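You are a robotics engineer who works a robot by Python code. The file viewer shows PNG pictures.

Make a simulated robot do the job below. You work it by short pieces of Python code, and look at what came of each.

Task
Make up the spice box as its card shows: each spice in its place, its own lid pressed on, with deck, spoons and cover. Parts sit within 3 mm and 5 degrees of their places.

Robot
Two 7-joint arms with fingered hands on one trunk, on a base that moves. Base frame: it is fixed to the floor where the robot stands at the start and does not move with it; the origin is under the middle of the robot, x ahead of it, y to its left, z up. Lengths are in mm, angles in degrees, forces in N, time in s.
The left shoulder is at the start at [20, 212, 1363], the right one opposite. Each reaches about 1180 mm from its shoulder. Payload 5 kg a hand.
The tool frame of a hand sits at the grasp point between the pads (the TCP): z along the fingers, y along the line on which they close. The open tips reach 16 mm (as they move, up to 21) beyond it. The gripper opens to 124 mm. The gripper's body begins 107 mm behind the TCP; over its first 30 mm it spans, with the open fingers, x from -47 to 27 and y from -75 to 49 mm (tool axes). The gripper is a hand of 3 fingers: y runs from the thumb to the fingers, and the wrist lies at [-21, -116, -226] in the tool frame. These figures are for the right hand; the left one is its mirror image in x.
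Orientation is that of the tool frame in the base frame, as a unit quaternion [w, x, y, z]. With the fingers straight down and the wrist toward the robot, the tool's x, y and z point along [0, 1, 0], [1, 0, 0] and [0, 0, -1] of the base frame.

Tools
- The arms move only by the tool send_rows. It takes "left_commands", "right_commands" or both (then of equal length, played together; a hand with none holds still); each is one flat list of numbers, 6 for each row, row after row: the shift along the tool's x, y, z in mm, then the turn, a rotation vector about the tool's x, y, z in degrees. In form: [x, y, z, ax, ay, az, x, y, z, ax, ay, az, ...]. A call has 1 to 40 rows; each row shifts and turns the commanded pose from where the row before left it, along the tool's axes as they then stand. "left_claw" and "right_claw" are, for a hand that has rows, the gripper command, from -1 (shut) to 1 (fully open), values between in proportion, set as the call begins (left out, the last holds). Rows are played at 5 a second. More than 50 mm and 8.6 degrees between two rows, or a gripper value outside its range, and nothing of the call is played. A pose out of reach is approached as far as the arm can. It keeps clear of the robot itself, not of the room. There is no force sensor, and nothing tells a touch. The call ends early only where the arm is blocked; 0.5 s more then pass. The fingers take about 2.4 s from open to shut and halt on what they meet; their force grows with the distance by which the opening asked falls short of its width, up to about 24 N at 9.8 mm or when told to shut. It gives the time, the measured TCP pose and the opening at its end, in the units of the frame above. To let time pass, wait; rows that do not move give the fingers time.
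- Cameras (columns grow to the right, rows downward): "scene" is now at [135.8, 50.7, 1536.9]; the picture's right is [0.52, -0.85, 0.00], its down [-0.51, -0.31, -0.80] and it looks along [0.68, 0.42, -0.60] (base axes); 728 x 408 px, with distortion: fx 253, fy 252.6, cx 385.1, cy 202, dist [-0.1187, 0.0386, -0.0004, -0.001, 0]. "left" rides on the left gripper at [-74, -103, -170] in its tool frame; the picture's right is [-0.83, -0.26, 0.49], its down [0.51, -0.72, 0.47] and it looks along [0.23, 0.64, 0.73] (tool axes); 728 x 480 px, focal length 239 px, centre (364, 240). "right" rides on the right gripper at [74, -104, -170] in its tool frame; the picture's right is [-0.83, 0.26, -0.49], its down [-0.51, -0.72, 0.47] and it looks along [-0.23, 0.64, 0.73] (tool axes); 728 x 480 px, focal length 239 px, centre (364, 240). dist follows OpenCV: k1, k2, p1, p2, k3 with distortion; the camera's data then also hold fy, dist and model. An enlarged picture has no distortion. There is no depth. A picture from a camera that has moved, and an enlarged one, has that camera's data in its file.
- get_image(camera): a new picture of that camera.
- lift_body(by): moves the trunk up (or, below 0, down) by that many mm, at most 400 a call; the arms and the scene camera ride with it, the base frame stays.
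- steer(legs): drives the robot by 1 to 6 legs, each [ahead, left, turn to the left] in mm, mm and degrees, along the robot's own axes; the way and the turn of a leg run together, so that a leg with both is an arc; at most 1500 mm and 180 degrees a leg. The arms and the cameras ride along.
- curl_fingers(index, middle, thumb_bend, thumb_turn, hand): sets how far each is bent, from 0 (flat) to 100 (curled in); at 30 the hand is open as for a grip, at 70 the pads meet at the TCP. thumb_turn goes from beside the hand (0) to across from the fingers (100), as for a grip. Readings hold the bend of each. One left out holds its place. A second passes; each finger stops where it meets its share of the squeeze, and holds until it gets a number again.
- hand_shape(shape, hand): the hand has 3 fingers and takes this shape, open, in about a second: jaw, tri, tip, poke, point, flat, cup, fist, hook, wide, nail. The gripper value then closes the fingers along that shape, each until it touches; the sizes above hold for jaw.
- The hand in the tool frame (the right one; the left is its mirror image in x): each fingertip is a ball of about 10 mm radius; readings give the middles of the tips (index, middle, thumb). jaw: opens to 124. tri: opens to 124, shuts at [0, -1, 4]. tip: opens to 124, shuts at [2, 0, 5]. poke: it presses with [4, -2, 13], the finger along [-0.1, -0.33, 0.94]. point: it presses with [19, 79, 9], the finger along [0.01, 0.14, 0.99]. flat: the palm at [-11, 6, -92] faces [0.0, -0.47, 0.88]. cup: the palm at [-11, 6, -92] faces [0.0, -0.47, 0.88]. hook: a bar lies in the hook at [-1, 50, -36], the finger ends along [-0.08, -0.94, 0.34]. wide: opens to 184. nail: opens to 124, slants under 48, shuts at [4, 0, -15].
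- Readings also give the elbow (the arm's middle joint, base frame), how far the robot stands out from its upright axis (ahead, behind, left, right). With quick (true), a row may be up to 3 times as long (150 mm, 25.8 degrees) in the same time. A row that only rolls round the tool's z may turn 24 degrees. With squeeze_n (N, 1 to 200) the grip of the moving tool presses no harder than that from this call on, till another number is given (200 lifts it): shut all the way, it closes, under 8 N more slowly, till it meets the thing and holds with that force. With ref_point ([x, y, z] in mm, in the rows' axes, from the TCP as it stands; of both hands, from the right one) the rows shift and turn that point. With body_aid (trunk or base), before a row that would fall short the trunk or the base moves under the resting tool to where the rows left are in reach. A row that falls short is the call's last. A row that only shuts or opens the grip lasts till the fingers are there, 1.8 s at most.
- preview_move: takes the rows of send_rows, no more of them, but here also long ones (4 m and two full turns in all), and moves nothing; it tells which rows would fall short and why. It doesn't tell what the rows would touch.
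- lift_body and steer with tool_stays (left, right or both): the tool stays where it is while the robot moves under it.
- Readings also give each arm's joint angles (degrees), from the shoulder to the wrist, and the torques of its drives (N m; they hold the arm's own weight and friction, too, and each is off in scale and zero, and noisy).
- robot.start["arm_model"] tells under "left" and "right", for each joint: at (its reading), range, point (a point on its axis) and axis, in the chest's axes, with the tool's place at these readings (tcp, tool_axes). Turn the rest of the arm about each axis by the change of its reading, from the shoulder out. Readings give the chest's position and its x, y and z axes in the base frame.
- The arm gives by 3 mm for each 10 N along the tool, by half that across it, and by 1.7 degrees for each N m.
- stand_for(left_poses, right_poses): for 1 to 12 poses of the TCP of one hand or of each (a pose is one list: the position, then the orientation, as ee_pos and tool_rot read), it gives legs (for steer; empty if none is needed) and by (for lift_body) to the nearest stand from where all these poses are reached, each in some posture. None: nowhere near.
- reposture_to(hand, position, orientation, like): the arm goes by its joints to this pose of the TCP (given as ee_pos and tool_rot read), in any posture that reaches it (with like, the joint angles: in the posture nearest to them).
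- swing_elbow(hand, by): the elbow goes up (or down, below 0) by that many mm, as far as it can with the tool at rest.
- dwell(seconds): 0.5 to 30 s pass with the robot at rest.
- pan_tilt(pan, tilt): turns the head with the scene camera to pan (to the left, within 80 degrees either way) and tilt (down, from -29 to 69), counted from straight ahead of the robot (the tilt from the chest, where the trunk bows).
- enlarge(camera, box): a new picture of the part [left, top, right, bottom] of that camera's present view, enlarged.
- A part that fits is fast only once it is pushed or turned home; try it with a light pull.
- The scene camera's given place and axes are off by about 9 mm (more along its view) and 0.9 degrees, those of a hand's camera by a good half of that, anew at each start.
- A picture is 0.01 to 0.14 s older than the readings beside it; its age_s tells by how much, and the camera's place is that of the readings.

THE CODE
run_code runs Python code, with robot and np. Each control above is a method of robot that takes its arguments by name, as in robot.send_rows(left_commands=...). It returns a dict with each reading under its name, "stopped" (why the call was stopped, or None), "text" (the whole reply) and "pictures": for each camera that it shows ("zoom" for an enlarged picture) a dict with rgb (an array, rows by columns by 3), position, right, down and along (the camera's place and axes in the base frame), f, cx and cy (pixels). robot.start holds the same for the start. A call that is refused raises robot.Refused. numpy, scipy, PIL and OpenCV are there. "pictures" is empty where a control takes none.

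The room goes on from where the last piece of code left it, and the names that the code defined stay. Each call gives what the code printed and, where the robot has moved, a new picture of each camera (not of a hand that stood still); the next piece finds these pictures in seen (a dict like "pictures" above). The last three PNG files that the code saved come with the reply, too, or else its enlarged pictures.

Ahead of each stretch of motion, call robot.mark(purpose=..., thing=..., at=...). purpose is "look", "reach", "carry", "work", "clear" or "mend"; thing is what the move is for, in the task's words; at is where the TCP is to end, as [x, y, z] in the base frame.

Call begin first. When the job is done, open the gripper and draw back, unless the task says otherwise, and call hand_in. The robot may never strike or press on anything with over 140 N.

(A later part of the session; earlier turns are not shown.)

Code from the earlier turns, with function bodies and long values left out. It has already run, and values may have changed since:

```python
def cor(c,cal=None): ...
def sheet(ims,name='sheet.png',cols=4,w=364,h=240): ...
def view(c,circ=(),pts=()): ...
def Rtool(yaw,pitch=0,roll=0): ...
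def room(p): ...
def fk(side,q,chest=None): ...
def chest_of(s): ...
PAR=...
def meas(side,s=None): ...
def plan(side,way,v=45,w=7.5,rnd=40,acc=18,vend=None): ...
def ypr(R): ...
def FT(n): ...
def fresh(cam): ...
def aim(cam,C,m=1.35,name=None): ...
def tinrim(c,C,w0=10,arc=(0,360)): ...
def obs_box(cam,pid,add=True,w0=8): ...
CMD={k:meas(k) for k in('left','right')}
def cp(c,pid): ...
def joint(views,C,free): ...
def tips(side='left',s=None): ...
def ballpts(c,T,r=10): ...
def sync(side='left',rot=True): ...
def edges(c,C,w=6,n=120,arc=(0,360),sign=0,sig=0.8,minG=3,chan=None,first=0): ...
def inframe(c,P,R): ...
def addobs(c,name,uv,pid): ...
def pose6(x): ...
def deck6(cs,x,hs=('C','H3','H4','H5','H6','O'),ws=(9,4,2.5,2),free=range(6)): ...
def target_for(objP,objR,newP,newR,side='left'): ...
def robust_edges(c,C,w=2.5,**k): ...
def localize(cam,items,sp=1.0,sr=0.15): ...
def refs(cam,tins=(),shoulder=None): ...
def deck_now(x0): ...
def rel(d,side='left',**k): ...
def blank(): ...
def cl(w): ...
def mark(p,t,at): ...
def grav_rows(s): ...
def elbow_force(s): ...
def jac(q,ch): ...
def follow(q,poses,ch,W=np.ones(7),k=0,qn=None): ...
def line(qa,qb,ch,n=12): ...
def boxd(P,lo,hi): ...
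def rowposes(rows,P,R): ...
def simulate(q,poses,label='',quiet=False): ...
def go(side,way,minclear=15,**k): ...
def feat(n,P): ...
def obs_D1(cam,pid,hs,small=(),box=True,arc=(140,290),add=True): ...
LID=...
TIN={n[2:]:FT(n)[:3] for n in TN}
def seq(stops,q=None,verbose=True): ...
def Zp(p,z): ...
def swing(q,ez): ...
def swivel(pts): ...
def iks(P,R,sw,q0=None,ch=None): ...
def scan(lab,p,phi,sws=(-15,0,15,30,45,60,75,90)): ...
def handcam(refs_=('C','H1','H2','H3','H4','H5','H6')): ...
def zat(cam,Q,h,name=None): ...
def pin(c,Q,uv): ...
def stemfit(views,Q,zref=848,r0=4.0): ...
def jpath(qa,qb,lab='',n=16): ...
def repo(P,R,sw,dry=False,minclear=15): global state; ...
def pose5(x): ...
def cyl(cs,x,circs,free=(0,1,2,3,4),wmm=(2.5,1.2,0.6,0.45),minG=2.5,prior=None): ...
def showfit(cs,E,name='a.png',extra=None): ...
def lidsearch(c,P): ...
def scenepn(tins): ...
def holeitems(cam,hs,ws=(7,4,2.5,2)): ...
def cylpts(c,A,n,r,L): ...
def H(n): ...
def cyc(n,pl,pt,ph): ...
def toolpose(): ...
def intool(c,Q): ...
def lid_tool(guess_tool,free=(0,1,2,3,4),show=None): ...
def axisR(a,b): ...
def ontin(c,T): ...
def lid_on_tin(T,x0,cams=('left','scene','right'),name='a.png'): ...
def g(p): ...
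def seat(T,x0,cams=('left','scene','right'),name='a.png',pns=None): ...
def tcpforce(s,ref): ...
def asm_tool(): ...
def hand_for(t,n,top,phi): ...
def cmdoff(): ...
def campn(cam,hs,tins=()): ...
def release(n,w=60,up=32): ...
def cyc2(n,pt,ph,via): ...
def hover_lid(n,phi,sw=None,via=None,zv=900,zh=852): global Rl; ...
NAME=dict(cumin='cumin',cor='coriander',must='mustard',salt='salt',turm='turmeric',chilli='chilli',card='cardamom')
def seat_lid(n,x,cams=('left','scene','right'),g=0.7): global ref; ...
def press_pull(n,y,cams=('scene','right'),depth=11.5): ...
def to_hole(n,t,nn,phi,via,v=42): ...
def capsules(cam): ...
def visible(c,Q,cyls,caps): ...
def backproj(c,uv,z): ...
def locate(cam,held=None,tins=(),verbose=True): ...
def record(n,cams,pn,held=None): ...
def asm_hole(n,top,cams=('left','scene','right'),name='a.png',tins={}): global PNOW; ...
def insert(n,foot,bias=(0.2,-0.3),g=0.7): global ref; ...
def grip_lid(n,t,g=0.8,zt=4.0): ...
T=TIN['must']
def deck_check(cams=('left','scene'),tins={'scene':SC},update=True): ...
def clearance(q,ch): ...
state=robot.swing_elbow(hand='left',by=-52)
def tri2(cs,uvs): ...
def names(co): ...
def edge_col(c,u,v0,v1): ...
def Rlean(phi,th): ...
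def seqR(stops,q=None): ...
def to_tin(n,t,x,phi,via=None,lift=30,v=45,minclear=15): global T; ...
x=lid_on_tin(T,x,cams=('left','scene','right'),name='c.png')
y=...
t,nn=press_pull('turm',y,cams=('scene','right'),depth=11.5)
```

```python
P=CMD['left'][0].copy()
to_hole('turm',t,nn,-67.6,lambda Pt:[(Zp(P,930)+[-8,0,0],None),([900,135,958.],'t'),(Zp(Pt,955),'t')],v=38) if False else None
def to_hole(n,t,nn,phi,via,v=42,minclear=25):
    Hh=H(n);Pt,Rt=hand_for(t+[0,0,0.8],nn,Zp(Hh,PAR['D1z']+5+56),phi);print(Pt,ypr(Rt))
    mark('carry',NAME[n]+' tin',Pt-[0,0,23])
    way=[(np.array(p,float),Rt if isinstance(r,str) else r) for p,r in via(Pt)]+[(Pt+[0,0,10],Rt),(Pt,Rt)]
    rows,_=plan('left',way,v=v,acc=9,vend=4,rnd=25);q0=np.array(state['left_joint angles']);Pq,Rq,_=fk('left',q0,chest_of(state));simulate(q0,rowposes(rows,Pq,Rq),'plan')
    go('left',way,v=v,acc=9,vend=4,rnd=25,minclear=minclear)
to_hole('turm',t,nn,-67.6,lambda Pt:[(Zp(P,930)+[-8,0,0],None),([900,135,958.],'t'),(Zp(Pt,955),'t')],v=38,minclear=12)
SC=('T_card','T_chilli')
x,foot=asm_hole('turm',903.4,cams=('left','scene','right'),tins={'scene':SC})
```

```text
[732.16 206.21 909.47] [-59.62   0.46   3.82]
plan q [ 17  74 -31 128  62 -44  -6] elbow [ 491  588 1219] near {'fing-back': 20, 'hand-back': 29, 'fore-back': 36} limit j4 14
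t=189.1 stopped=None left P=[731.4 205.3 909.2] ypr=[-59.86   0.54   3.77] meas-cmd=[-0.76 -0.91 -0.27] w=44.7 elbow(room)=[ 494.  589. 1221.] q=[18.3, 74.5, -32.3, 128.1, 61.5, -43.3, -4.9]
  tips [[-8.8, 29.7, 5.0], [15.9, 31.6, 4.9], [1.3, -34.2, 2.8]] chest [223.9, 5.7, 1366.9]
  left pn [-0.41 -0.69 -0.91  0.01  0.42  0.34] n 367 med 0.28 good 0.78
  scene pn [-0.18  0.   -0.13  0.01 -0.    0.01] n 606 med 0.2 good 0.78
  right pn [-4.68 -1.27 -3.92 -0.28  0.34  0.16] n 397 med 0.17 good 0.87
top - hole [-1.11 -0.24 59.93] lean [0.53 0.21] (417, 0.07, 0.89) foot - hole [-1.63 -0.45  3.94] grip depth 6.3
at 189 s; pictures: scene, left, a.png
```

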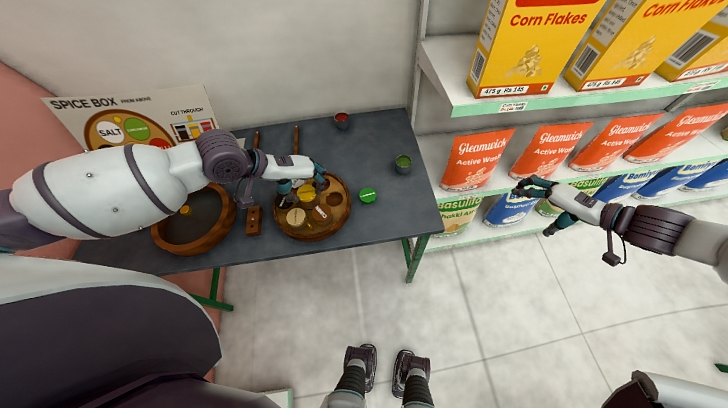

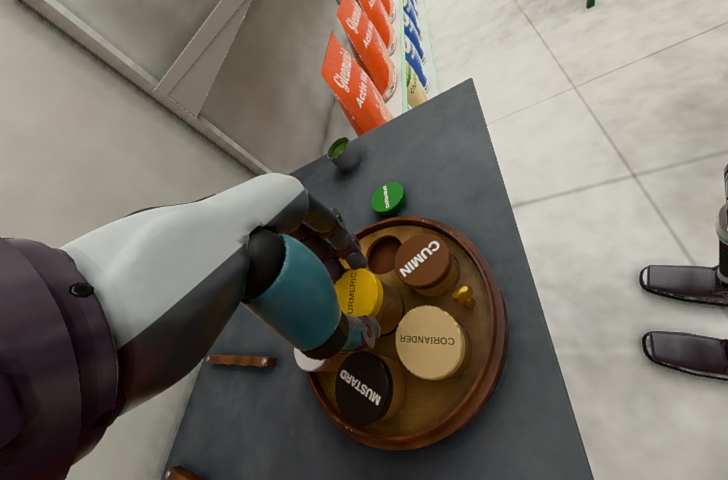

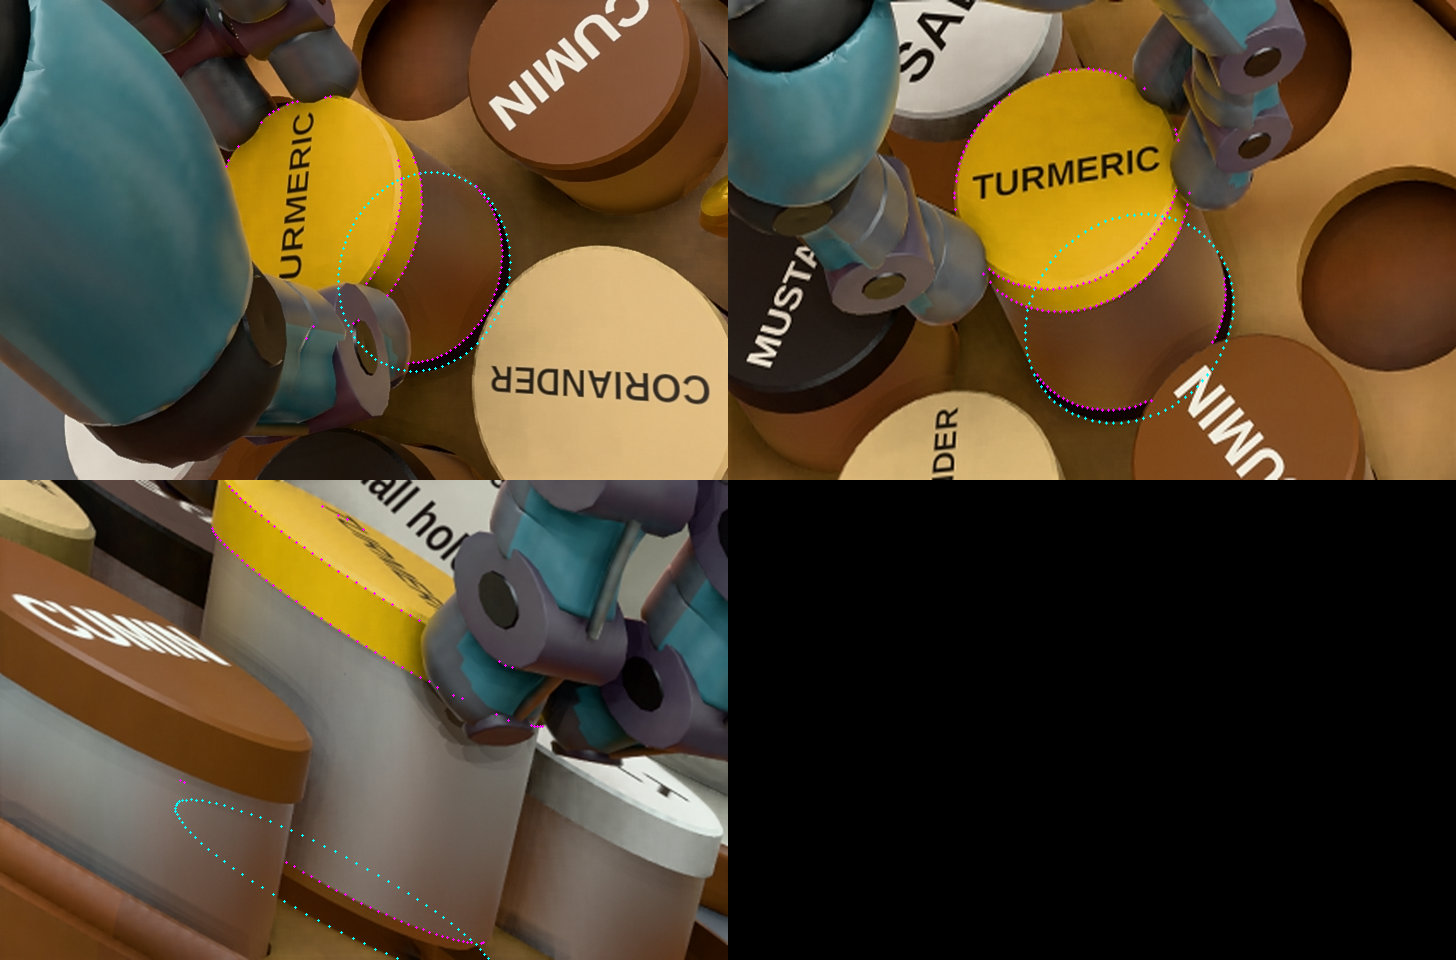

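```python
ok=insert('turm',foot,bias=(0,0),g=0.7);print(ok)
sheet([view(cor(aim(cam,[*Zp(H('turm'),880),27],2.8))) for cam in('scene','right')],'a.png',cols=2,w=728,h=440)
```

```text
t=191.4 stopped=None left P=[732.  207.2 887.6] ypr=[-59.86   0.54   3.77] meas-cmd=[-1.3   0.68 -0.04] w=44.7 elbow(room)=[ 491.  584. 1207.] q=[17.4, 73.2, -33.3, 126.4, 60.3, -42.1, -6.0]
  tips [[-8.8, 29.7, 5.0], [15.8, 33.1, 5.2], [1.3, -34.2, 2.8]] chest [224.0, 5.7, 1366.9]
force [ 2.71 -2.13 -5.52]
  left pn [-0.65 -0.23  0.21 -0.04  0.24  0.35] n 320 med 0.28 good 0.8
lid - hole [-0.12  0.87 38.46] [0.2  0.29] (93, 0.03, 0.92)
True
at 191 s; pictures: scene, left, b.png, a.png
```

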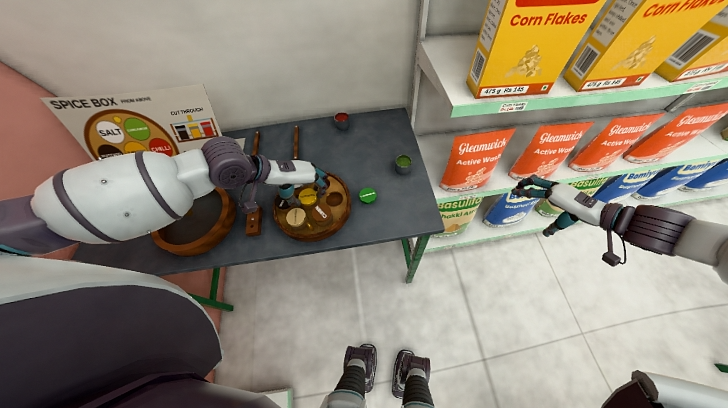

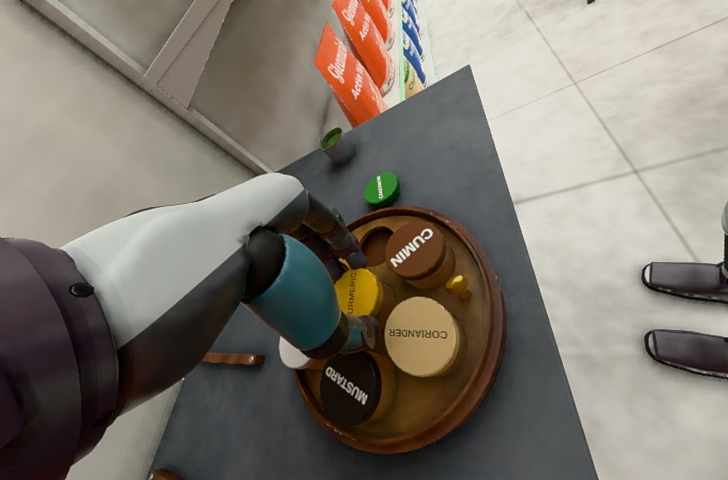

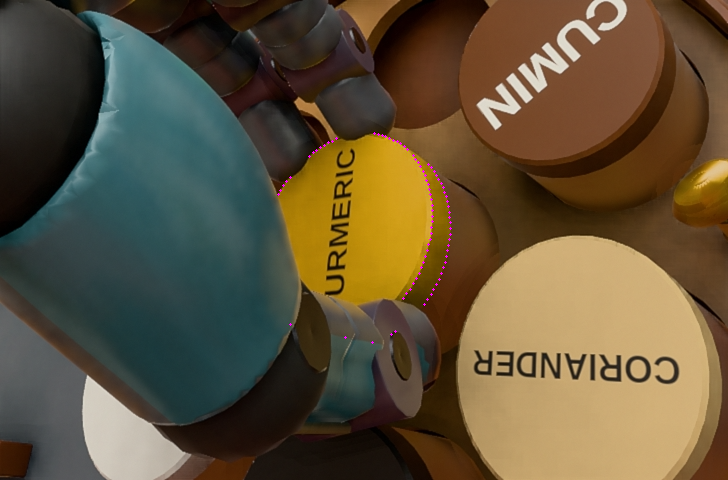

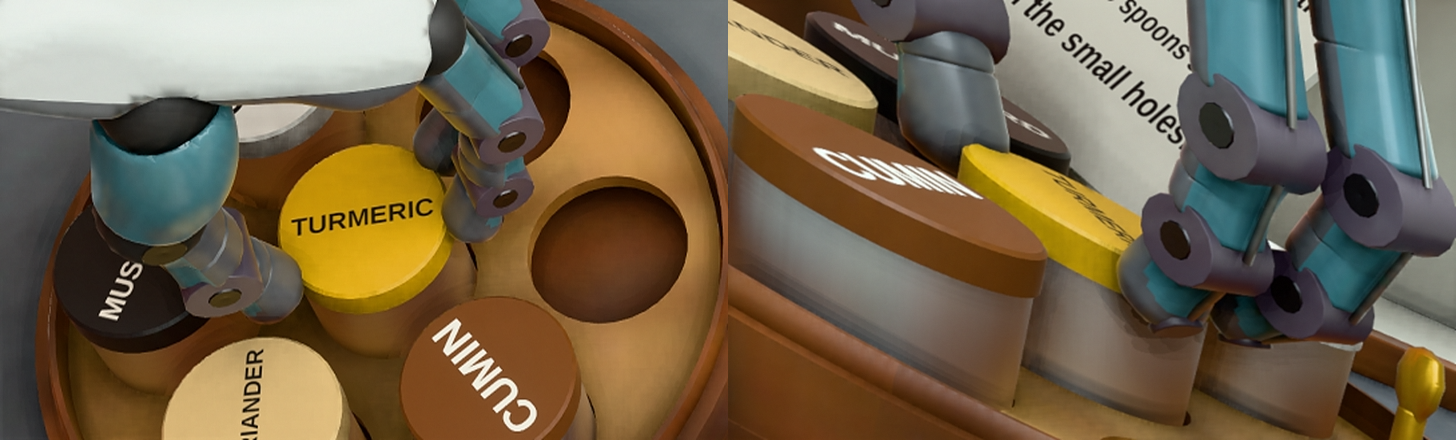

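```python
release('turm',w=54,up=34)
PNOW={cam:locate(cam,tins=SC if cam=='scene' else ())[0] for cam in('left','scene','right')}
for n in('turm','must','cor'): record(n,('left','scene'),PNOW)
for phi,sw in((-45,45),(-20,45),(0,40),(-60,55)):
    print('---',phi,sw)
    q=repo(Zp(LID['card'],900),Rtool(phi+8),sw,dry=True)
    q=seq([('lid',Zp(LID['card'],836),phi),('up',Zp(LID['card'],900),phi),('tin',Zp(TIN['card'],900),phi),('tin',Zp(TIN['card'],870),phi),('up',Zp(TIN['card'],950),phi),('H3',Zp(H('card'),955),-67),('H3',Zp(H('card'),885),-67)],q=q)
print('rows only')
for phi in(-67,-45,-20):
    seq([('over',Zp(LID['card'],925),phi),('lid',Zp(LID['card'],836),phi),('up',Zp(LID['card'],900),phi),('tin',Zp(TIN['card'],900),phi),('tin',Zp(TIN['card'],870),phi),('up',Zp(TIN['card'],950),phi),('H3',Zp(H('card'),955),-67),('H3',Zp(H('card'),885),-67)])
print(room(LID['card']),room(TIN['card']),room(FT('E_s')[:3]))
```

```text
=[ 494.  587. 1229.] q=[18.9, 75.2, -31.8, 128.7, 62.5, -43.9, -4.7]
  tips [[-7.6, 35.9, 5.3], [15.1, 37.5, 4.6], [-0.8, -38.0, 2.5]] chest [223.9, 5.7, 1366.9]
  left pn [-1.06 -0.09 -0.05  0.01  0.48  0.39] n 428 med 0.32 good 0.77
  scene pn [ 0.46 -0.24  0.06 -0.01 -0.05  0.02] n 682 med 0.23 good 0.8
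  right pn [-4.23 -1.2  -4.08 -0.28  0.33  0.14] n 464 med 0.22 good 0.83
turm lid - hole [-0.57  0.82 38.28] lean [-0.15 -0.14] (296, 0.05, 0.98)
must lid - hole [-0.13  0.77 37.59] lean [ 0.06 -0.71] (225, 0.07, 0.84)
cor lid - hole [-0.12  0.66 37.73] lean [-0.3  -0.05] (296, 0.06, 0.92)
--- -45 45
repo q [ 23  37 -29 127  30 -77  18] near {'upper-table': 82, 'fore-table': 82, 'hand-table': 82} max tilt 3.8
  path [[732, 207, 921], [735, 187, 912], [739, 167, 905], [744, 146, 899], [749, 125, 896], [753, 104, 894], [758, 83, 894], [762, 61, 896], [766, 40, 900]]
lid            q [ 19  36 -31 122  26 -69  17] elbow [470 400 975] near {'hand-table': 24, 'fore-table': 67} limit j4 19
up             q [ 23  37 -29 127  30 -77  18] elbow [495 398 985] near {'hand-table': 45} limit j4 17
tin            q [ 38  23 -36 108  26 -78  16] elbow [573 257 974] near {'upper-table': 25, 'fore-table': 25, 'hand-Rshelf': 57} limit j4 23
tin            q [ 36  23 -37 106  25 -75  15] elbow [563 260 967] near {'upper-table': 24, 'fore-table': 24, 'hand-table': 58} limit j4 37
up             q [ 41  23 -35 111  28 -84  17] elbow [593 250 986] near {'upper-table': 24, 'fore-table': 24, 'hand-Rshelf': 52} limit j6 31
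H3             q [ 22  54 -15 120  67 -69 -15] elbow [ 506  506 1086] near {'upper-table': 38, 'fore-table': 38} limit j4 24
H3             q [ 18  52 -18 116  64 -64 -20] elbow [ 486  498 1063] near {} limit j4 25
--- -20 45
repo q [ 26  36 -37 129  13 -88  47] near {'hand-table': 68, 'upper-table': 70, 'fore-table': 70} max tilt 4.3
  path [[732, 207, 921], [731, 189, 907], [733, 170, 895], [737, 151, 887], [742, 130, 882], [748, 108, 881], [754, 85, 884], [760, 62, 890], [766, 40, 900]]
lid            q [ 22  36 -39 124   9 -80  47] elbow [485 389 975] near {'hand-table': 24, 'fore-table': 69} limit j4 17
up             q [ 26  36 -37 129  13 -88  47] elbow [509 383 984] near {'hand-table': 45} limit j4 15
tin            q [ 39  22 -42 109  10 -87  44] elbow [580 242 976] near {'upper-table': 24, 'fore-table': 24, 'hand-Rshelf': 65} limit j4 21
tin            q [ 38  22 -43 107   9 -84  44] elbow [570 246 969] near {'upper-table': 22, 'fore-table': 22, 'hand-table': 58} limit j6 29
up             q [ 42  21 -41 112  13 -93  43] elbow [599 233 988] near {'upper-table': 23, 'fore-table': 23, 'hand-Rshelf': 60} limit j6 22
H3             q [ 27  61 -25 120  70 -61 -12] elbow [ 525  533 1139] near {'upper-table': 40, 'fore-table': 40} limit j4 22
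H3             q [ 23  59 -27 116  66 -56 -16] elbow [ 511  524 1113] near {} limit j4 25
--- 0 40
repo q [  27   31  -39  128    2 -101   62] near {'hand-table': 55, 'upper-table': 57, 'fore-table': 57} max tilt 7.2
  path [[732, 207, 921], [730, 191, 902], [731, 173, 886], [736, 153, 876], [742, 132, 870], [748, 110, 870], [755, 86, 875], [762, 63, 885], [766, 40, 900]]
lid            q [ 23  31 -41 123  -1 -93  64] elbow [486 353 957] near {'hand-table': 24, 'upper-table': 62, 'fore-table': 62} limit j6 17
up             q [  27   31  -39  128    2 -101   62] elbow [510 343 964] near {'hand-table': 45, 'upper-table': 57, 'fore-table': 57} limit j6 14
tin            q [ 40  17 -44 108   0 -98  60] elbow [578 206 969] near {'upper-table': 18, 'fore-table': 18, 'hand-Rshelf': 47} limit j6 14
tin            q [ 39  17 -44 106  -1 -95  61] elbow [568 211 962] near {'upper-table': 17, 'fore-table': 17, 'hand-Rshelf': 47} limit j6 18
up             q [  43   17  -42  111    2 -104   58] elbow [595 195 981] near {'upper-table': 18, 'fore-table': 18, 'hand-Rshelf': 47} limit j6 11
H3             q [ 28  63 -27 120  70 -60 -11] elbow [ 529  537 1148] near {'upper-table': 29, 'fore-table': 29} limit j6 16
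H3             q [ 24  60 -29 116  67 -55 -15] elbow [ 516  528 1122] near {} limit j4 25
--- -60 55
repo q [ 29  45 -35 124  43 -69   8] near {'hand-table': 85, 'upper-table': 95, 'fore-table': 95} max tilt 3.8
  path [[732, 207, 921], [736, 190, 914], [741, 171, 908], [745, 152, 903], [750, 131, 899], [754, 110, 897], [759, 87, 897], [763, 64, 897], [766, 40, 900]]
lid            q [ 25  43 -37 119  40 -62   5] elbow [ 513  430 1017] near {'hand-table': 24} limit j4 22
up             q [ 29  44 -35 124  43 -69   8] elbow [ 534  433 1032] near {'hand-table': 45} limit j4 20
tin            q [ 43  28 -42 105  40 -72   5] elbow [ 608  288 1009] near {'upper-table': 51, 'fore-table': 51, 'hand-Rshelf': 53} limit j4 26
tin            q [ 41  28 -42 103  39 -69   4] elbow [ 599  289 1001] near {'upper-table': 44, 'fore-table': 44, 'hand-Rshelf': 57} limit j4 39
up             q [ 46  28 -40 108  42 -77   6] elbow [ 626  284 1023] near {'hand-Rshelf': 48, 'upper-table': 50, 'fore-table': 50} limit j4 36
H3             q [ 25  60 -23 120  69 -63 -13] elbow [ 521  529 1128] near {} limit j4 24
H3             q [ 22  57 -25 116  66 -58 -16] elbow [ 506  520 1103] near {} limit j4 25
rows only
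over           q [ 35  48 -40 124  52 -67   3] elbow [ 565  447 1068] near {} limit j4 16
lid            q [ 30  47 -42 117  47 -59  -1] elbow [ 538  442 1043] near {'hand-table': 24} limit j4 22
up             q [ 33  48 -40 122  50 -64   2] elbow [ 556  446 1061] near {'hand-table': 45} limit j4 22
tin            q [ 46  31 -46 104  48 -68  -1] elbow [ 628  301 1032] near {'hand-Rshelf': 52} limit j4 27
tin            q [ 45  31 -46 102  47 -66  -2] elbow [ 619  301 1023] near {'hand-Rshelf': 56, 'hand-table': 58, 'upper-table': 65} limit j4 41
up             q [ 49  31 -44 107  50 -73   1] elbow [ 644  299 1047] near {'hand-Rshelf': 46} limit j4 37
H3             q [ 29  64 -29 120  71 -59 -11] elbow [ 532  539 1156] near {} limit j4 24
H3             q [ 25  61 -31 116  67 -54 -14] elbow [ 520  531 1129] near {} limit j4 25
over           q [ 31  45 -38 128  33 -75  27] elbow [ 544  430 1037] near {} limit j4 14
lid            q [ 25  43 -40 122  27 -65  25] elbow [ 512  430 1016] near {'hand-table': 24} limit j4 18
up             q [ 29  44 -38 127  31 -72  27] elbow [ 534  431 1031] near {'hand-table': 45} limit j4 17
tin            q [ 43  28 -44 108  29 -75  23] elbow [ 606  286 1006] near {'upper-table': 49, 'fore-table': 49, 'hand-Rshelf': 57} limit j4 23
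tin            q [ 41  28 -45 106  28 -72  22] elbow [596 287 999] near {'upper-table': 42, 'fore-table': 42, 'hand-table': 58} limit j4 37
up             q [ 46  28 -43 111  32 -80  24] elbow [ 624  281 1020] near {'upper-table': 48, 'fore-table': 48, 'hand-Rshelf': 52} limit j4 33
H3             q [ 29  63 -28 120  70 -59 -11] elbow [ 531  539 1153] near {} limit j4 24
H3             q [ 25  61 -31 116  67 -54 -14] elbow [ 518  530 1126] near {} limit j4 25
over           q [ 29  37 -38 131  15 -90  48] elbow [528 385 996] near {'upper-table': 67, 'fore-table': 67} limit j4 11
lid            q [ 23  37 -40 124   9 -80  49] elbow [494 394 983] near {'hand-table': 24} limit j4 16
up             q [ 27  38 -38 129  13 -87  48] elbow [518 389 992] near {'hand-table': 45} limit j4 15
tin            q [ 40  23 -44 109  11 -87  45] elbow [588 247 982] near {'upper-table': 27, 'fore-table': 27, 'hand-Rshelf': 65} limit j4 21
tin            q [ 39  23 -44 107  10 -84  46] elbow [577 251 975] near {'upper-table': 24, 'fore-table': 24, 'hand-table': 58} limit j6 29
up             q [ 43  22 -42 112  14 -93  45] elbow [606 239 994] near {'upper-table': 27, 'fore-table': 27, 'hand-Rshelf': 60} limit j6 22
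H3             q [ 28  63 -27 120  70 -59 -11] elbow [ 530  538 1151] near {'upper-table': 46, 'fore-table': 46} limit j4 22
H3             q [ 25  60 -30 116  67 -55 -15] elbow [ 517  529 1124] near {} limit j4 25
[764.1  -67.21 831.09] [ 852.76 -197.93  862.49] [759.35 102.98 846.32]
at 194 s; pictures: scene, left, 773_zoom.png, 774_zoom.png, 775_zoom.png
```

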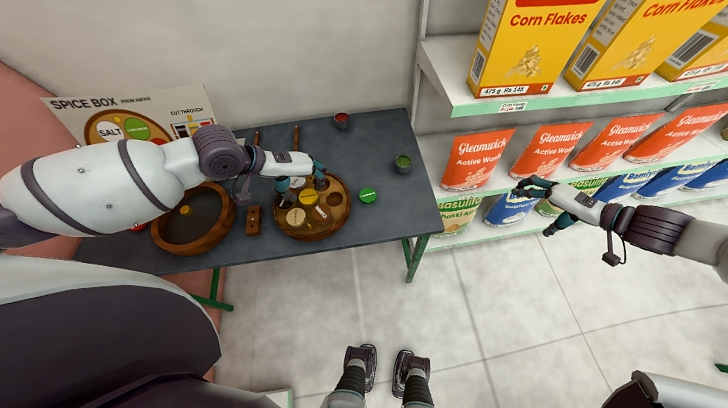

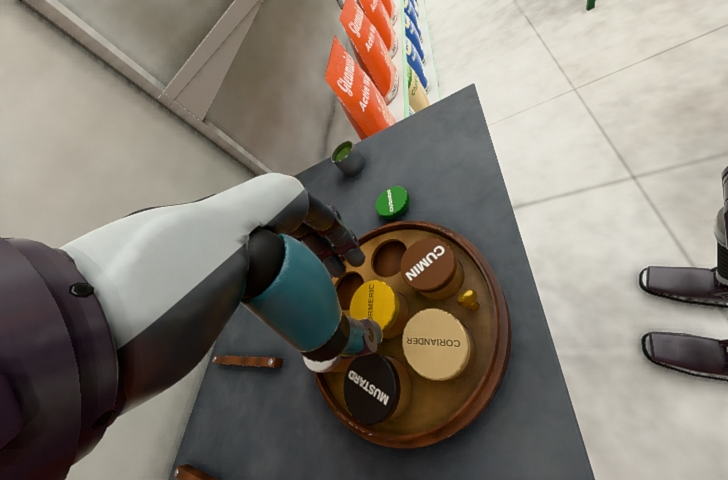

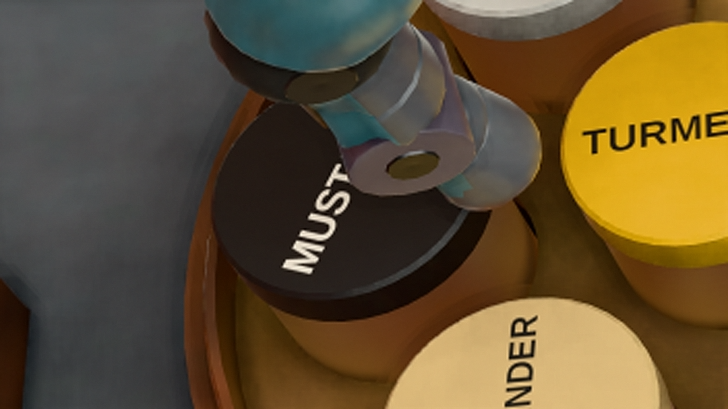

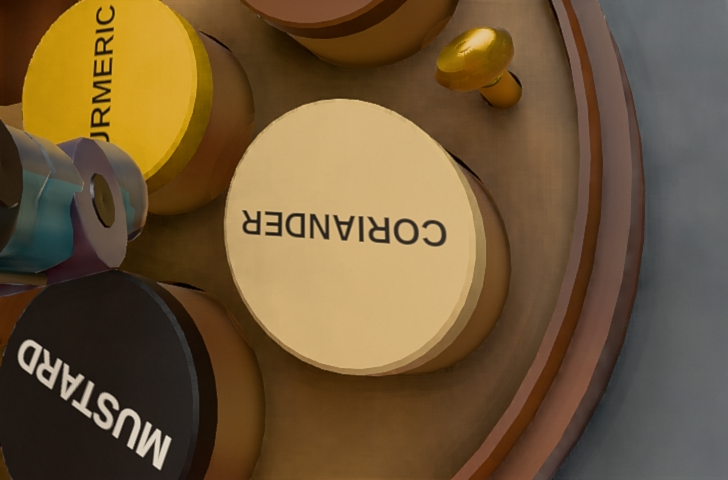

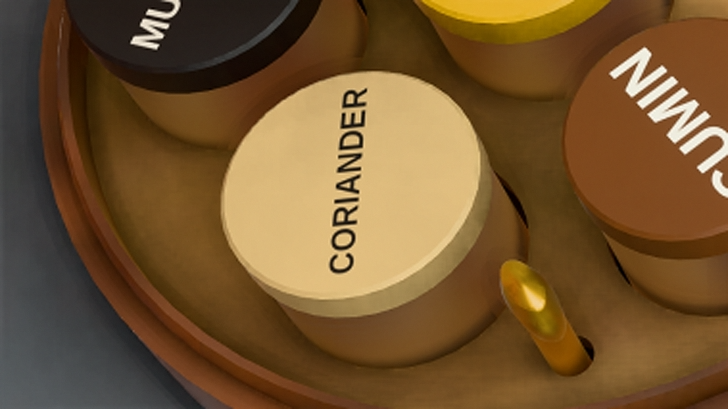

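```python
for ph3 in(-5,-67):
    print('=== H3 phi',ph3)
    q=seq([('over',Zp(LID['card'],925),-35),('lid',Zp(LID['card'],836),-35),('up',Zp(LID['card'],900),-35),('tin',Zp(TIN['card'],900),-35),('tin',Zp(TIN['card'],870),-35),('up',Zp(TIN['card'],950),-35)],verbose=False)
    q=seq([('H3',Zp(H('card'),955),ph3),('H3',Zp(H('card'),885),ph3),('H3up',Zp(H('card'),925),ph3)],q=q);print('sw',swivel(fk('left',q,chest_of(state))[2]))
    for phl in(-20,10,30,50):
        print('-- chilli phi',phl)
        q2=seq([('mid',np.array([780,450,935.]),(phl+ph3)/2),('over',Zp(LID['chilli'],915),phl),('lid',Zp(LID['chilli'],836),phl)],q=q)
```

```text
=== H3 phi -5
H3             q [ 22  48 -23 131  22 -90  54] elbow [ 504  471 1046] near {'upper-table': 50, 'fore-table': 50} limit j4 13
H3             q [ 18  47 -25 127  16 -82  55] elbow [ 477  471 1031] near {} limit j4 14
H3up           q [ 20  48 -24 130  19 -87  55] elbow [ 492  471 1039] near {} limit j4 14
sw 55.491746973288485
-- chilli phi -20
mid            q [-36  70  29 122  48 -49  36] elbow [ 368  630 1242] near {'fing-card': 66} limit j4 14
over           q [-48  59  53  88  97 -48 -39] elbow [ 266  628 1229] near {'upper-Lshelf': 64, 'fore-Lshelf': 64, 'fing-card': 69} limit j1 16
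lid            q [-41  59  41  82  99 -43 -45] elbow [ 283  621 1203] near {'hand-table': 24, 'upper-Lshelf': 47, 'fore-Lshelf': 47} limit j1 20
-- chilli phi 10
mid            q [-28  68  23 124  37 -60  53] elbow [ 369  621 1212] near {'fing-card': 68} limit j4 14
over           q [-48  55  53  98  64 -45  12] elbow [ 239  621 1215] near {'upper-Lshelf': 37, 'fore-Lshelf': 37} limit j1 18
lid            q [-43  56  42  93  62 -38  12] elbow [ 254  616 1195] near {'hand-table': 24, 'upper-Lshelf': 28, 'fore-Lshelf': 28} limit j1 20
-- chilli phi 30
mid            q [-22  66  18 126  32 -69  62] elbow [ 374  612 1189] near {'fing-card': 67} limit j4 14
over           q [-41  52  50 103  44 -56  39] elbow [ 239  607 1178] near {'upper-Lshelf': 7, 'fore-Lshelf': 7} limit j4 20
lid            q [-37  51  40  97  40 -49  41] elbow [ 247  598 1154] near {'upper-Lshelf': -12, 'fore-Lshelf': -12, 'hand-table': 24} limit j1 26
-- chilli phi 50
mid            q [-15  63  13 126  27 -78  70] elbow [ 381  598 1161] near {'fing-card': 69} limit j4 14
over           q [-34  51  46 105  32 -71  60] elbow [ 257  595 1147] near {'upper-Lshelf': -15, 'fore-Lshelf': -15} limit j4 19
lid            q [-30  50  37  99  27 -64  62] elbow [ 261  584 1125] near {'upper-Lshelf': -29, 'fore-Lshelf': -29, 'hand-table': 24} limit j1 33
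=== H3 phi -67
H3             q [ 29  63 -28 120  70 -59 -11] elbow [ 530  538 1153] near {'upper-table': 61, 'fore-table': 61} limit j4 23
H3             q [ 25  60 -30 116  67 -54 -15] elbow [ 518  529 1126] near {} limit j4 25
H3up           q [ 27  62 -29 119  69 -57 -12] elbow [ 525  535 1141] near {} limit j4 25
sw 72.68040563506588
-- chilli phi -20
mid            q [  5 105 -35 113 107 -11 -23] elbow [ 489  602 1462] near {} limit j4 25
over           q [ 63 108 -97  88 157 -22 -72] elbow [ 364  641 1430] near {} limit j5 7
lid            q [  75  102 -113   82  169  -20  -85] elbow [ 393  641 1380] near {'hand-table': 24, 'fing-card': 53} limit j5 -5
-- chilli phi 10
mid            q [  9 104 -39 118  48 -14  48] elbow [ 482  606 1460] near {'fing-card': 69} limit j4 24
over           q [ 41 110 -83  98  36  -6  78] elbow [ 391  628 1480] near {'fing-card': 70} limit j4 28
lid            q [  62  103 -103   93   25   -7   84] elbow [ 393  640 1404] near {'hand-table': 24, 'fing-card': 55} limit j2 39
-- chilli phi 30
mid            q [ 11 104 -39 120  33 -22  69] elbow [ 480  608 1455] near {'fing-card': 67} limit j4 22
over           q [ 31 111 -75 103  26 -21 109] elbow [ 414  618 1495] near {'fing-card': 69} limit j4 25
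lid            q [ 36 103 -82  97  16 -22 115] elbow [ 431  629 1428] near {'hand-table': 24, 'fing-card': 58} limit j2 39
-- chilli phi 50
mid            q [  7 104 -36 122  27 -30  84] elbow [ 486  605 1455] near {'fing-card': 66} limit j4 21
over           q [ 18 111 -63 105  35 -34 122] elbow [ 449  605 1506] near {} limit j4 22
lid            q [ 18 102 -64  99  29 -36 125] elbow [ 461  618 1434] near {'hand-table': 24, 'fing-card': 65} limit j2 39
at 194 s; pictures: none, as the robot has not moved
```

```python
Rl=Rtool(-35+8);Pl=Zp(LID['card'],836.3)-Rl@[3.6,1.0,0];mark('reach',NAME['card']+' lid',Pl)
go('left',[(Zp(Pl,921)+[-3,14,0],Rl),(Zp(Pl,885),Rl),(Zp(Pl,853),Rl)],claw=cl(68),v=36,acc=12,vend=5,rnd=18)
P,R=toolpose();x,t,_=lid_tool(R.T@(LID['card']+[0,0,.4]-P),free=(0,1,2),show='z0.png')
```

```text
t=196.9 stopped=None left P=[764.8  37.1 855.5] ypr=[-27.07   0.16   0.04] meas-cmd=[1.31 0.07 2.5 ] w=67.3 elbow(room)=[ 508.  415. 1005.] q=[24.6, 40.8, -39.1, 124.5, 20.1, -73.0, 35.4]
  tips [[-8.3, 42.4, 5.1], [15.1, 43.1, 5.0], [0.0, -44.7, 2.5]] chest [223.9, 5.7, 1366.9]
lid [767.37  40.12 833.45   0.     0.  ] (129, 0.03, 0.97) in tool [ 3.02 -0.11 21.25]
at 197 s; pictures: scene, left, z0.png
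```

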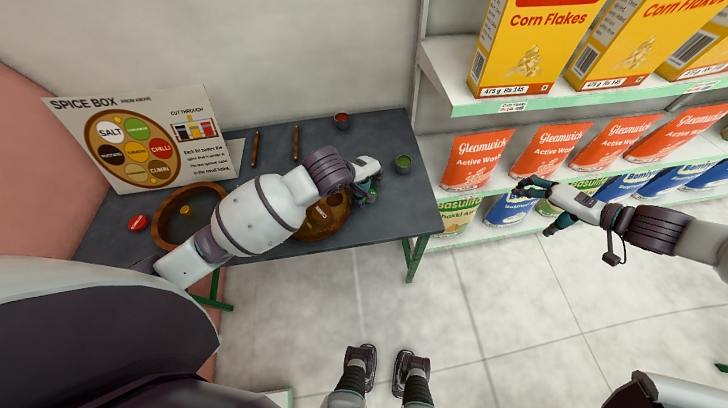

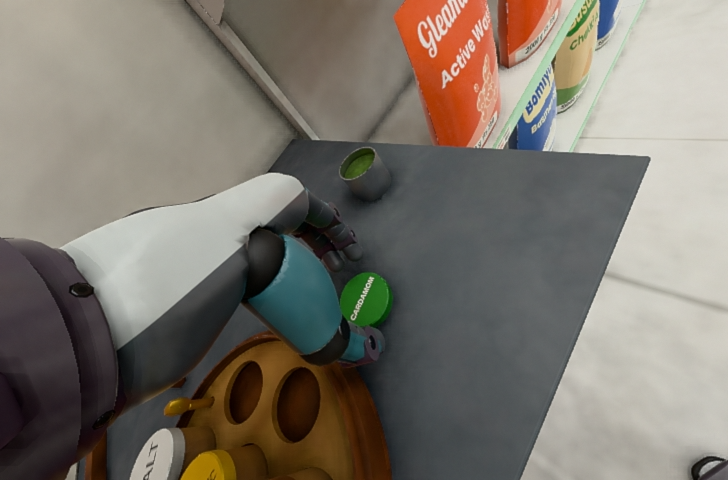

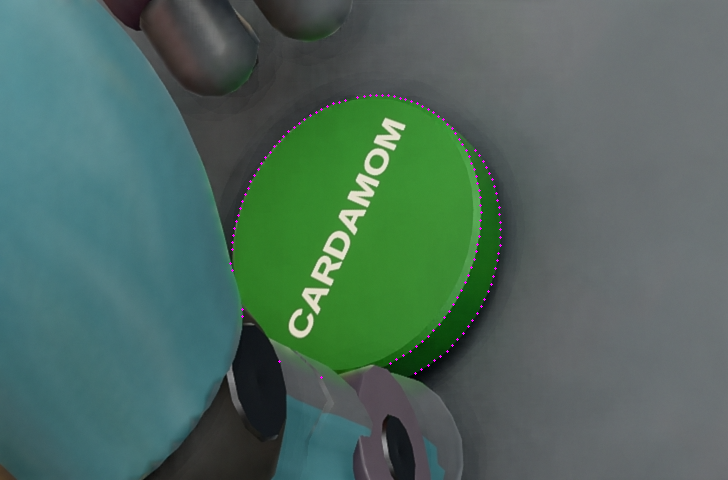

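```python
x,t,_=grip_lid('card',t,zt=4.0);print(elbow_force(state)[0])
```

```text
t=198.0 stopped=None left P=[761.8  36.4 836.5] ypr=[-27.07   0.06   0.1 ] meas-cmd=[-0.73 -0.61  0.75] w=67.3 elbow(room)=[ 504.  419. 1002.] q=[23.9, 40.9, -40.2, 123.3, 18.8, -71.0, 35.9]
  tips [[-8.3, 42.4, 5.1], [15.1, 43.1, 5.0], [0.0, -44.7, 2.5]] chest [223.8, 5.7, 1366.9]
t=200.2 stopped=None left P=[761.7  36.3 836.4] ypr=[-27.07   0.16   0.04] meas-cmd=[-0.83 -0.71  0.65] w=45.6 elbow(room)=[ 503.  415. 1000.] q=[23.9, 40.9, -40.2, 123.3, 18.8, -71.0, 35.9]
  tips [[-8.4, 31.0, 4.8], [16.0, 31.1, 4.0], [0.3, -34.5, 2.3]] chest [223.9, 5.6, 1366.9]
lid [764.07  40.49 832.43  -0.27   0.56] (94, 0.03, 0.94) in tool [ 4.39 -0.42  4.57]
[ 1.28 -0.08  0.26  0.02]
at 200 s; pictures: scene, left, z1.png
```

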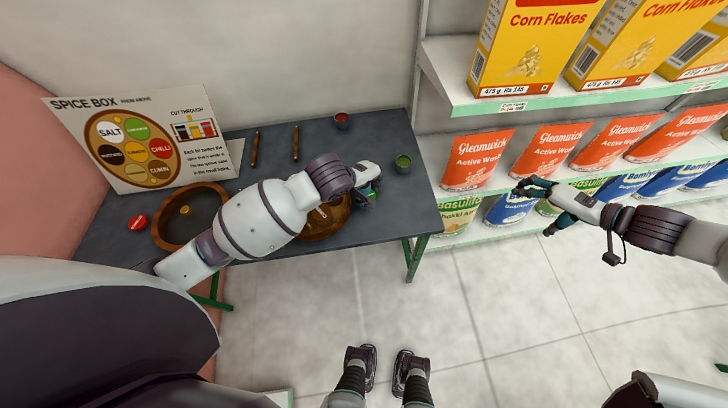

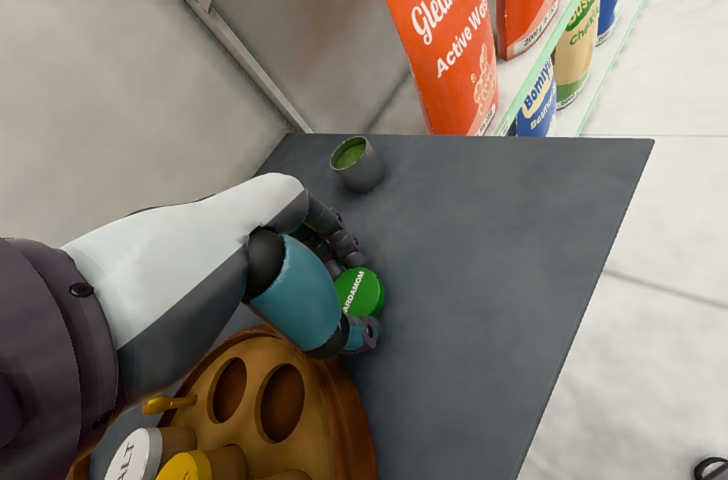

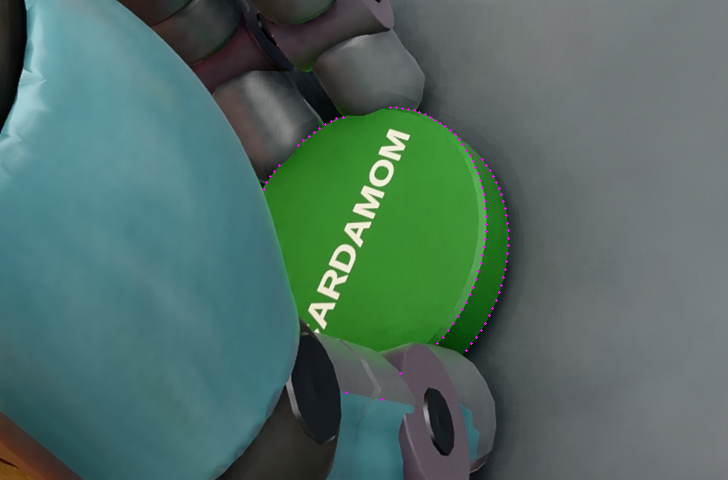

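```python
to_tin('card',t,x,-55,lift=36)
x=lid_on_tin(T,[*(T+[0,0,20]),0,0],cams=('left','scene','right'))
```

```text
[869.08 -80.61 887.66] [-47.     0.16   0.04]
t=203.3 stopped=None left P=[869.8 -79.3 888.7] ypr=[-47.08   0.04   0.11] meas-cmd=[0.72 1.31 1.04] w=45.5 elbow(room)=[ 613.  299. 1017.] q=[44.0, 30.0, -45.7, 106.2, 36.8, -69.9, 13.1]
  tips [[-8.4, 31.0, 4.8], [15.8, 30.9, 4.9], [0.3, -34.5, 2.3]] chest [223.9, 5.6, 1366.9]
  left tin seen off [ 2.56 -0.09 -1.26] (71, 0.03, 0.93)
  scene tin seen off [-0.3  -0.3   0.01] (88, 0.03, 0.98)
  right tin seen off [-0.3  -1.27  0.26] (64, 0.04, 0.91)
lid - tin [-0.49  0.5  22.14] lean [-0.49 -0.22] (310, 0.07, 0.94)
   alone left [-0.81  0.53 22.44] [0.08 0.79] (91, 0.03, 0.91)
   alone scene [-0.6   0.58 22.13] [0.31 0.28] (94, 0.03, 0.91)
   alone right [-3.02 -2.   23.12] [-0.39 -0.12] (124, 0.03, 0.98)
at 203 s; pictures: scene, left, a.png
```

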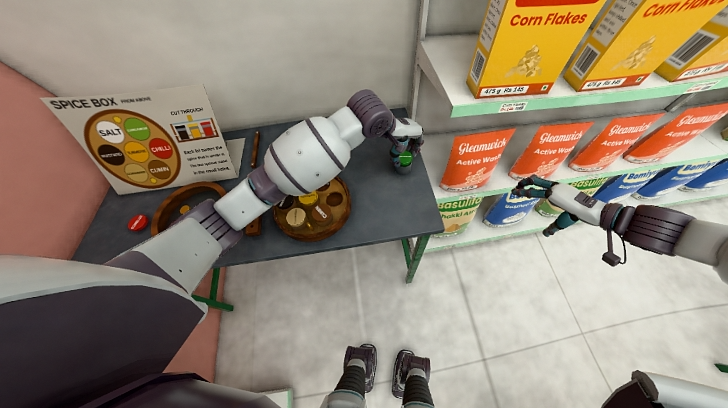

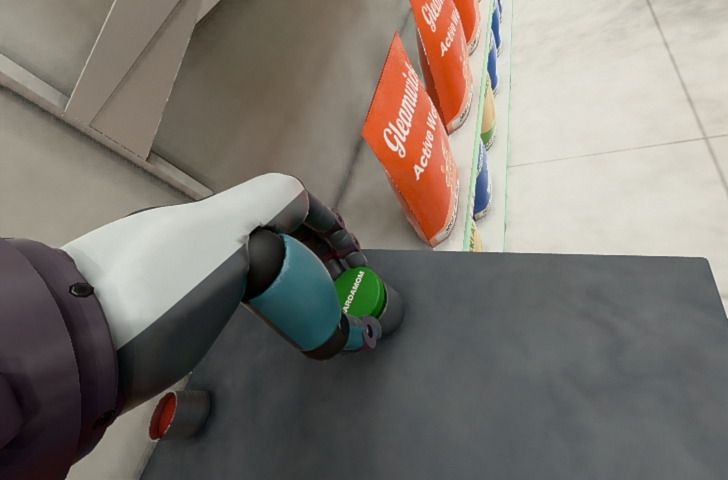

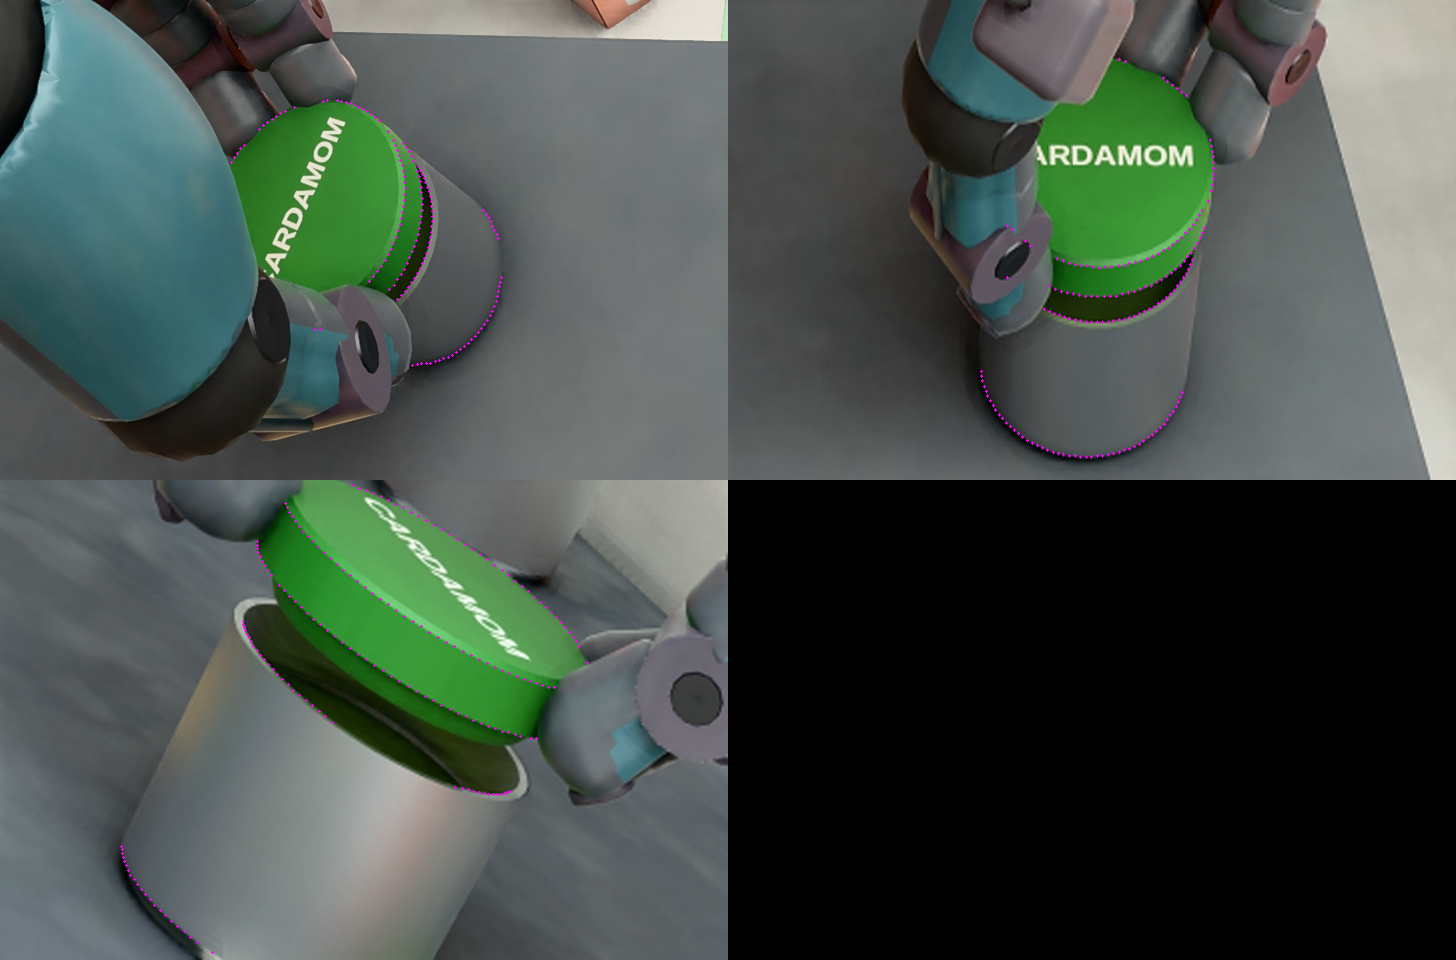

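```python
y=seat_lid('card',x,cams=('left','scene','right'))
if y[2]-T[2]<12.3 and np.hypot(*(y[:2]-T[:2]))<1.2 and np.hypot(*y[3:])<2.5: t,nn=press_pull('card',y,cams=('scene','right'),depth=10.5)
```

```text
t=204.8 stopped=None left P=[868.8 -82.1 877.6] ypr=[-47.08   0.04   0.11] meas-cmd=[-0.62 -1.14  1.78] w=45.5 elbow(room)=[ 611.  297. 1017.] q=[43.5, 29.7, -46.0, 105.3, 36.2, -68.8, 12.8]
  tips [[-8.7, 29.7, 5.1], [15.8, 30.9, 4.9], [0.3, -34.5, 2.3]] chest [223.7, 5.7, 1366.9]
force [0.91 0.79 2.14]
  left foot off [ 0.24  0.08 -0.11] (35, 0.03, 0.97)
  scene foot off [-0.27 -0.85 -0.41] (52, 0.02, 1.0)
  right foot off [ 0.39 -0.62 -0.15] (29, 0.01, 1.0)
lid - tin [-0.15 -0.6  11.35] lean [-0.73 -0.43] (277, 0.08, 0.91)
t=206.0 stopped=None left P=[869.2 -81.6 875.1] ypr=[-47.04   0.34   0.24] meas-cmd=[-0.22 -0.64 11.13] w=46.4 elbow(room)=[ 610.  295. 1011.] q=[43.3, 29.5, -46.1, 104.8, 35.9, -68.3, 12.7]
  tips [[-8.3, 30.1, 4.8], [16.8, 31.0, 3.3], [0.7, -35.1, 2.2]] chest [221.6, 6.1, 1367.3]
  TORQUE residual [-12.83   0.1  -10.04  -8.53]
force on hand [ 1.71  2.15 20.85]
lid [873.47 -78.22 871.89  -0.49   0.45] (94, 0.04, 0.93) in tool [5.29 0.26 3.22]
t=207.7 stopped=None left P=[870.  -80.8 884.2] ypr=[-47.04   0.08   0.21] meas-cmd=[0.58 0.16 0.1 ] w=45.9 elbow(room)=[ 610.  296. 1014.] q=[43.8, 29.8, -45.7, 105.8, 36.5, -69.5, 12.9]
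  tips [[-7.8, 30.3, 5.2], [15.5, 31.3, 4.7], [0.7, -35.1, 2.2]] chest [223.5, 6.5, 1366.3]
asm [872.5  -76.99 881.59   0.2    0.14] (133, 0.04, 0.92) in tool [ 4.72 -0.14  3.42]
at 208 s; pictures: scene, left, a.png, b.png
```

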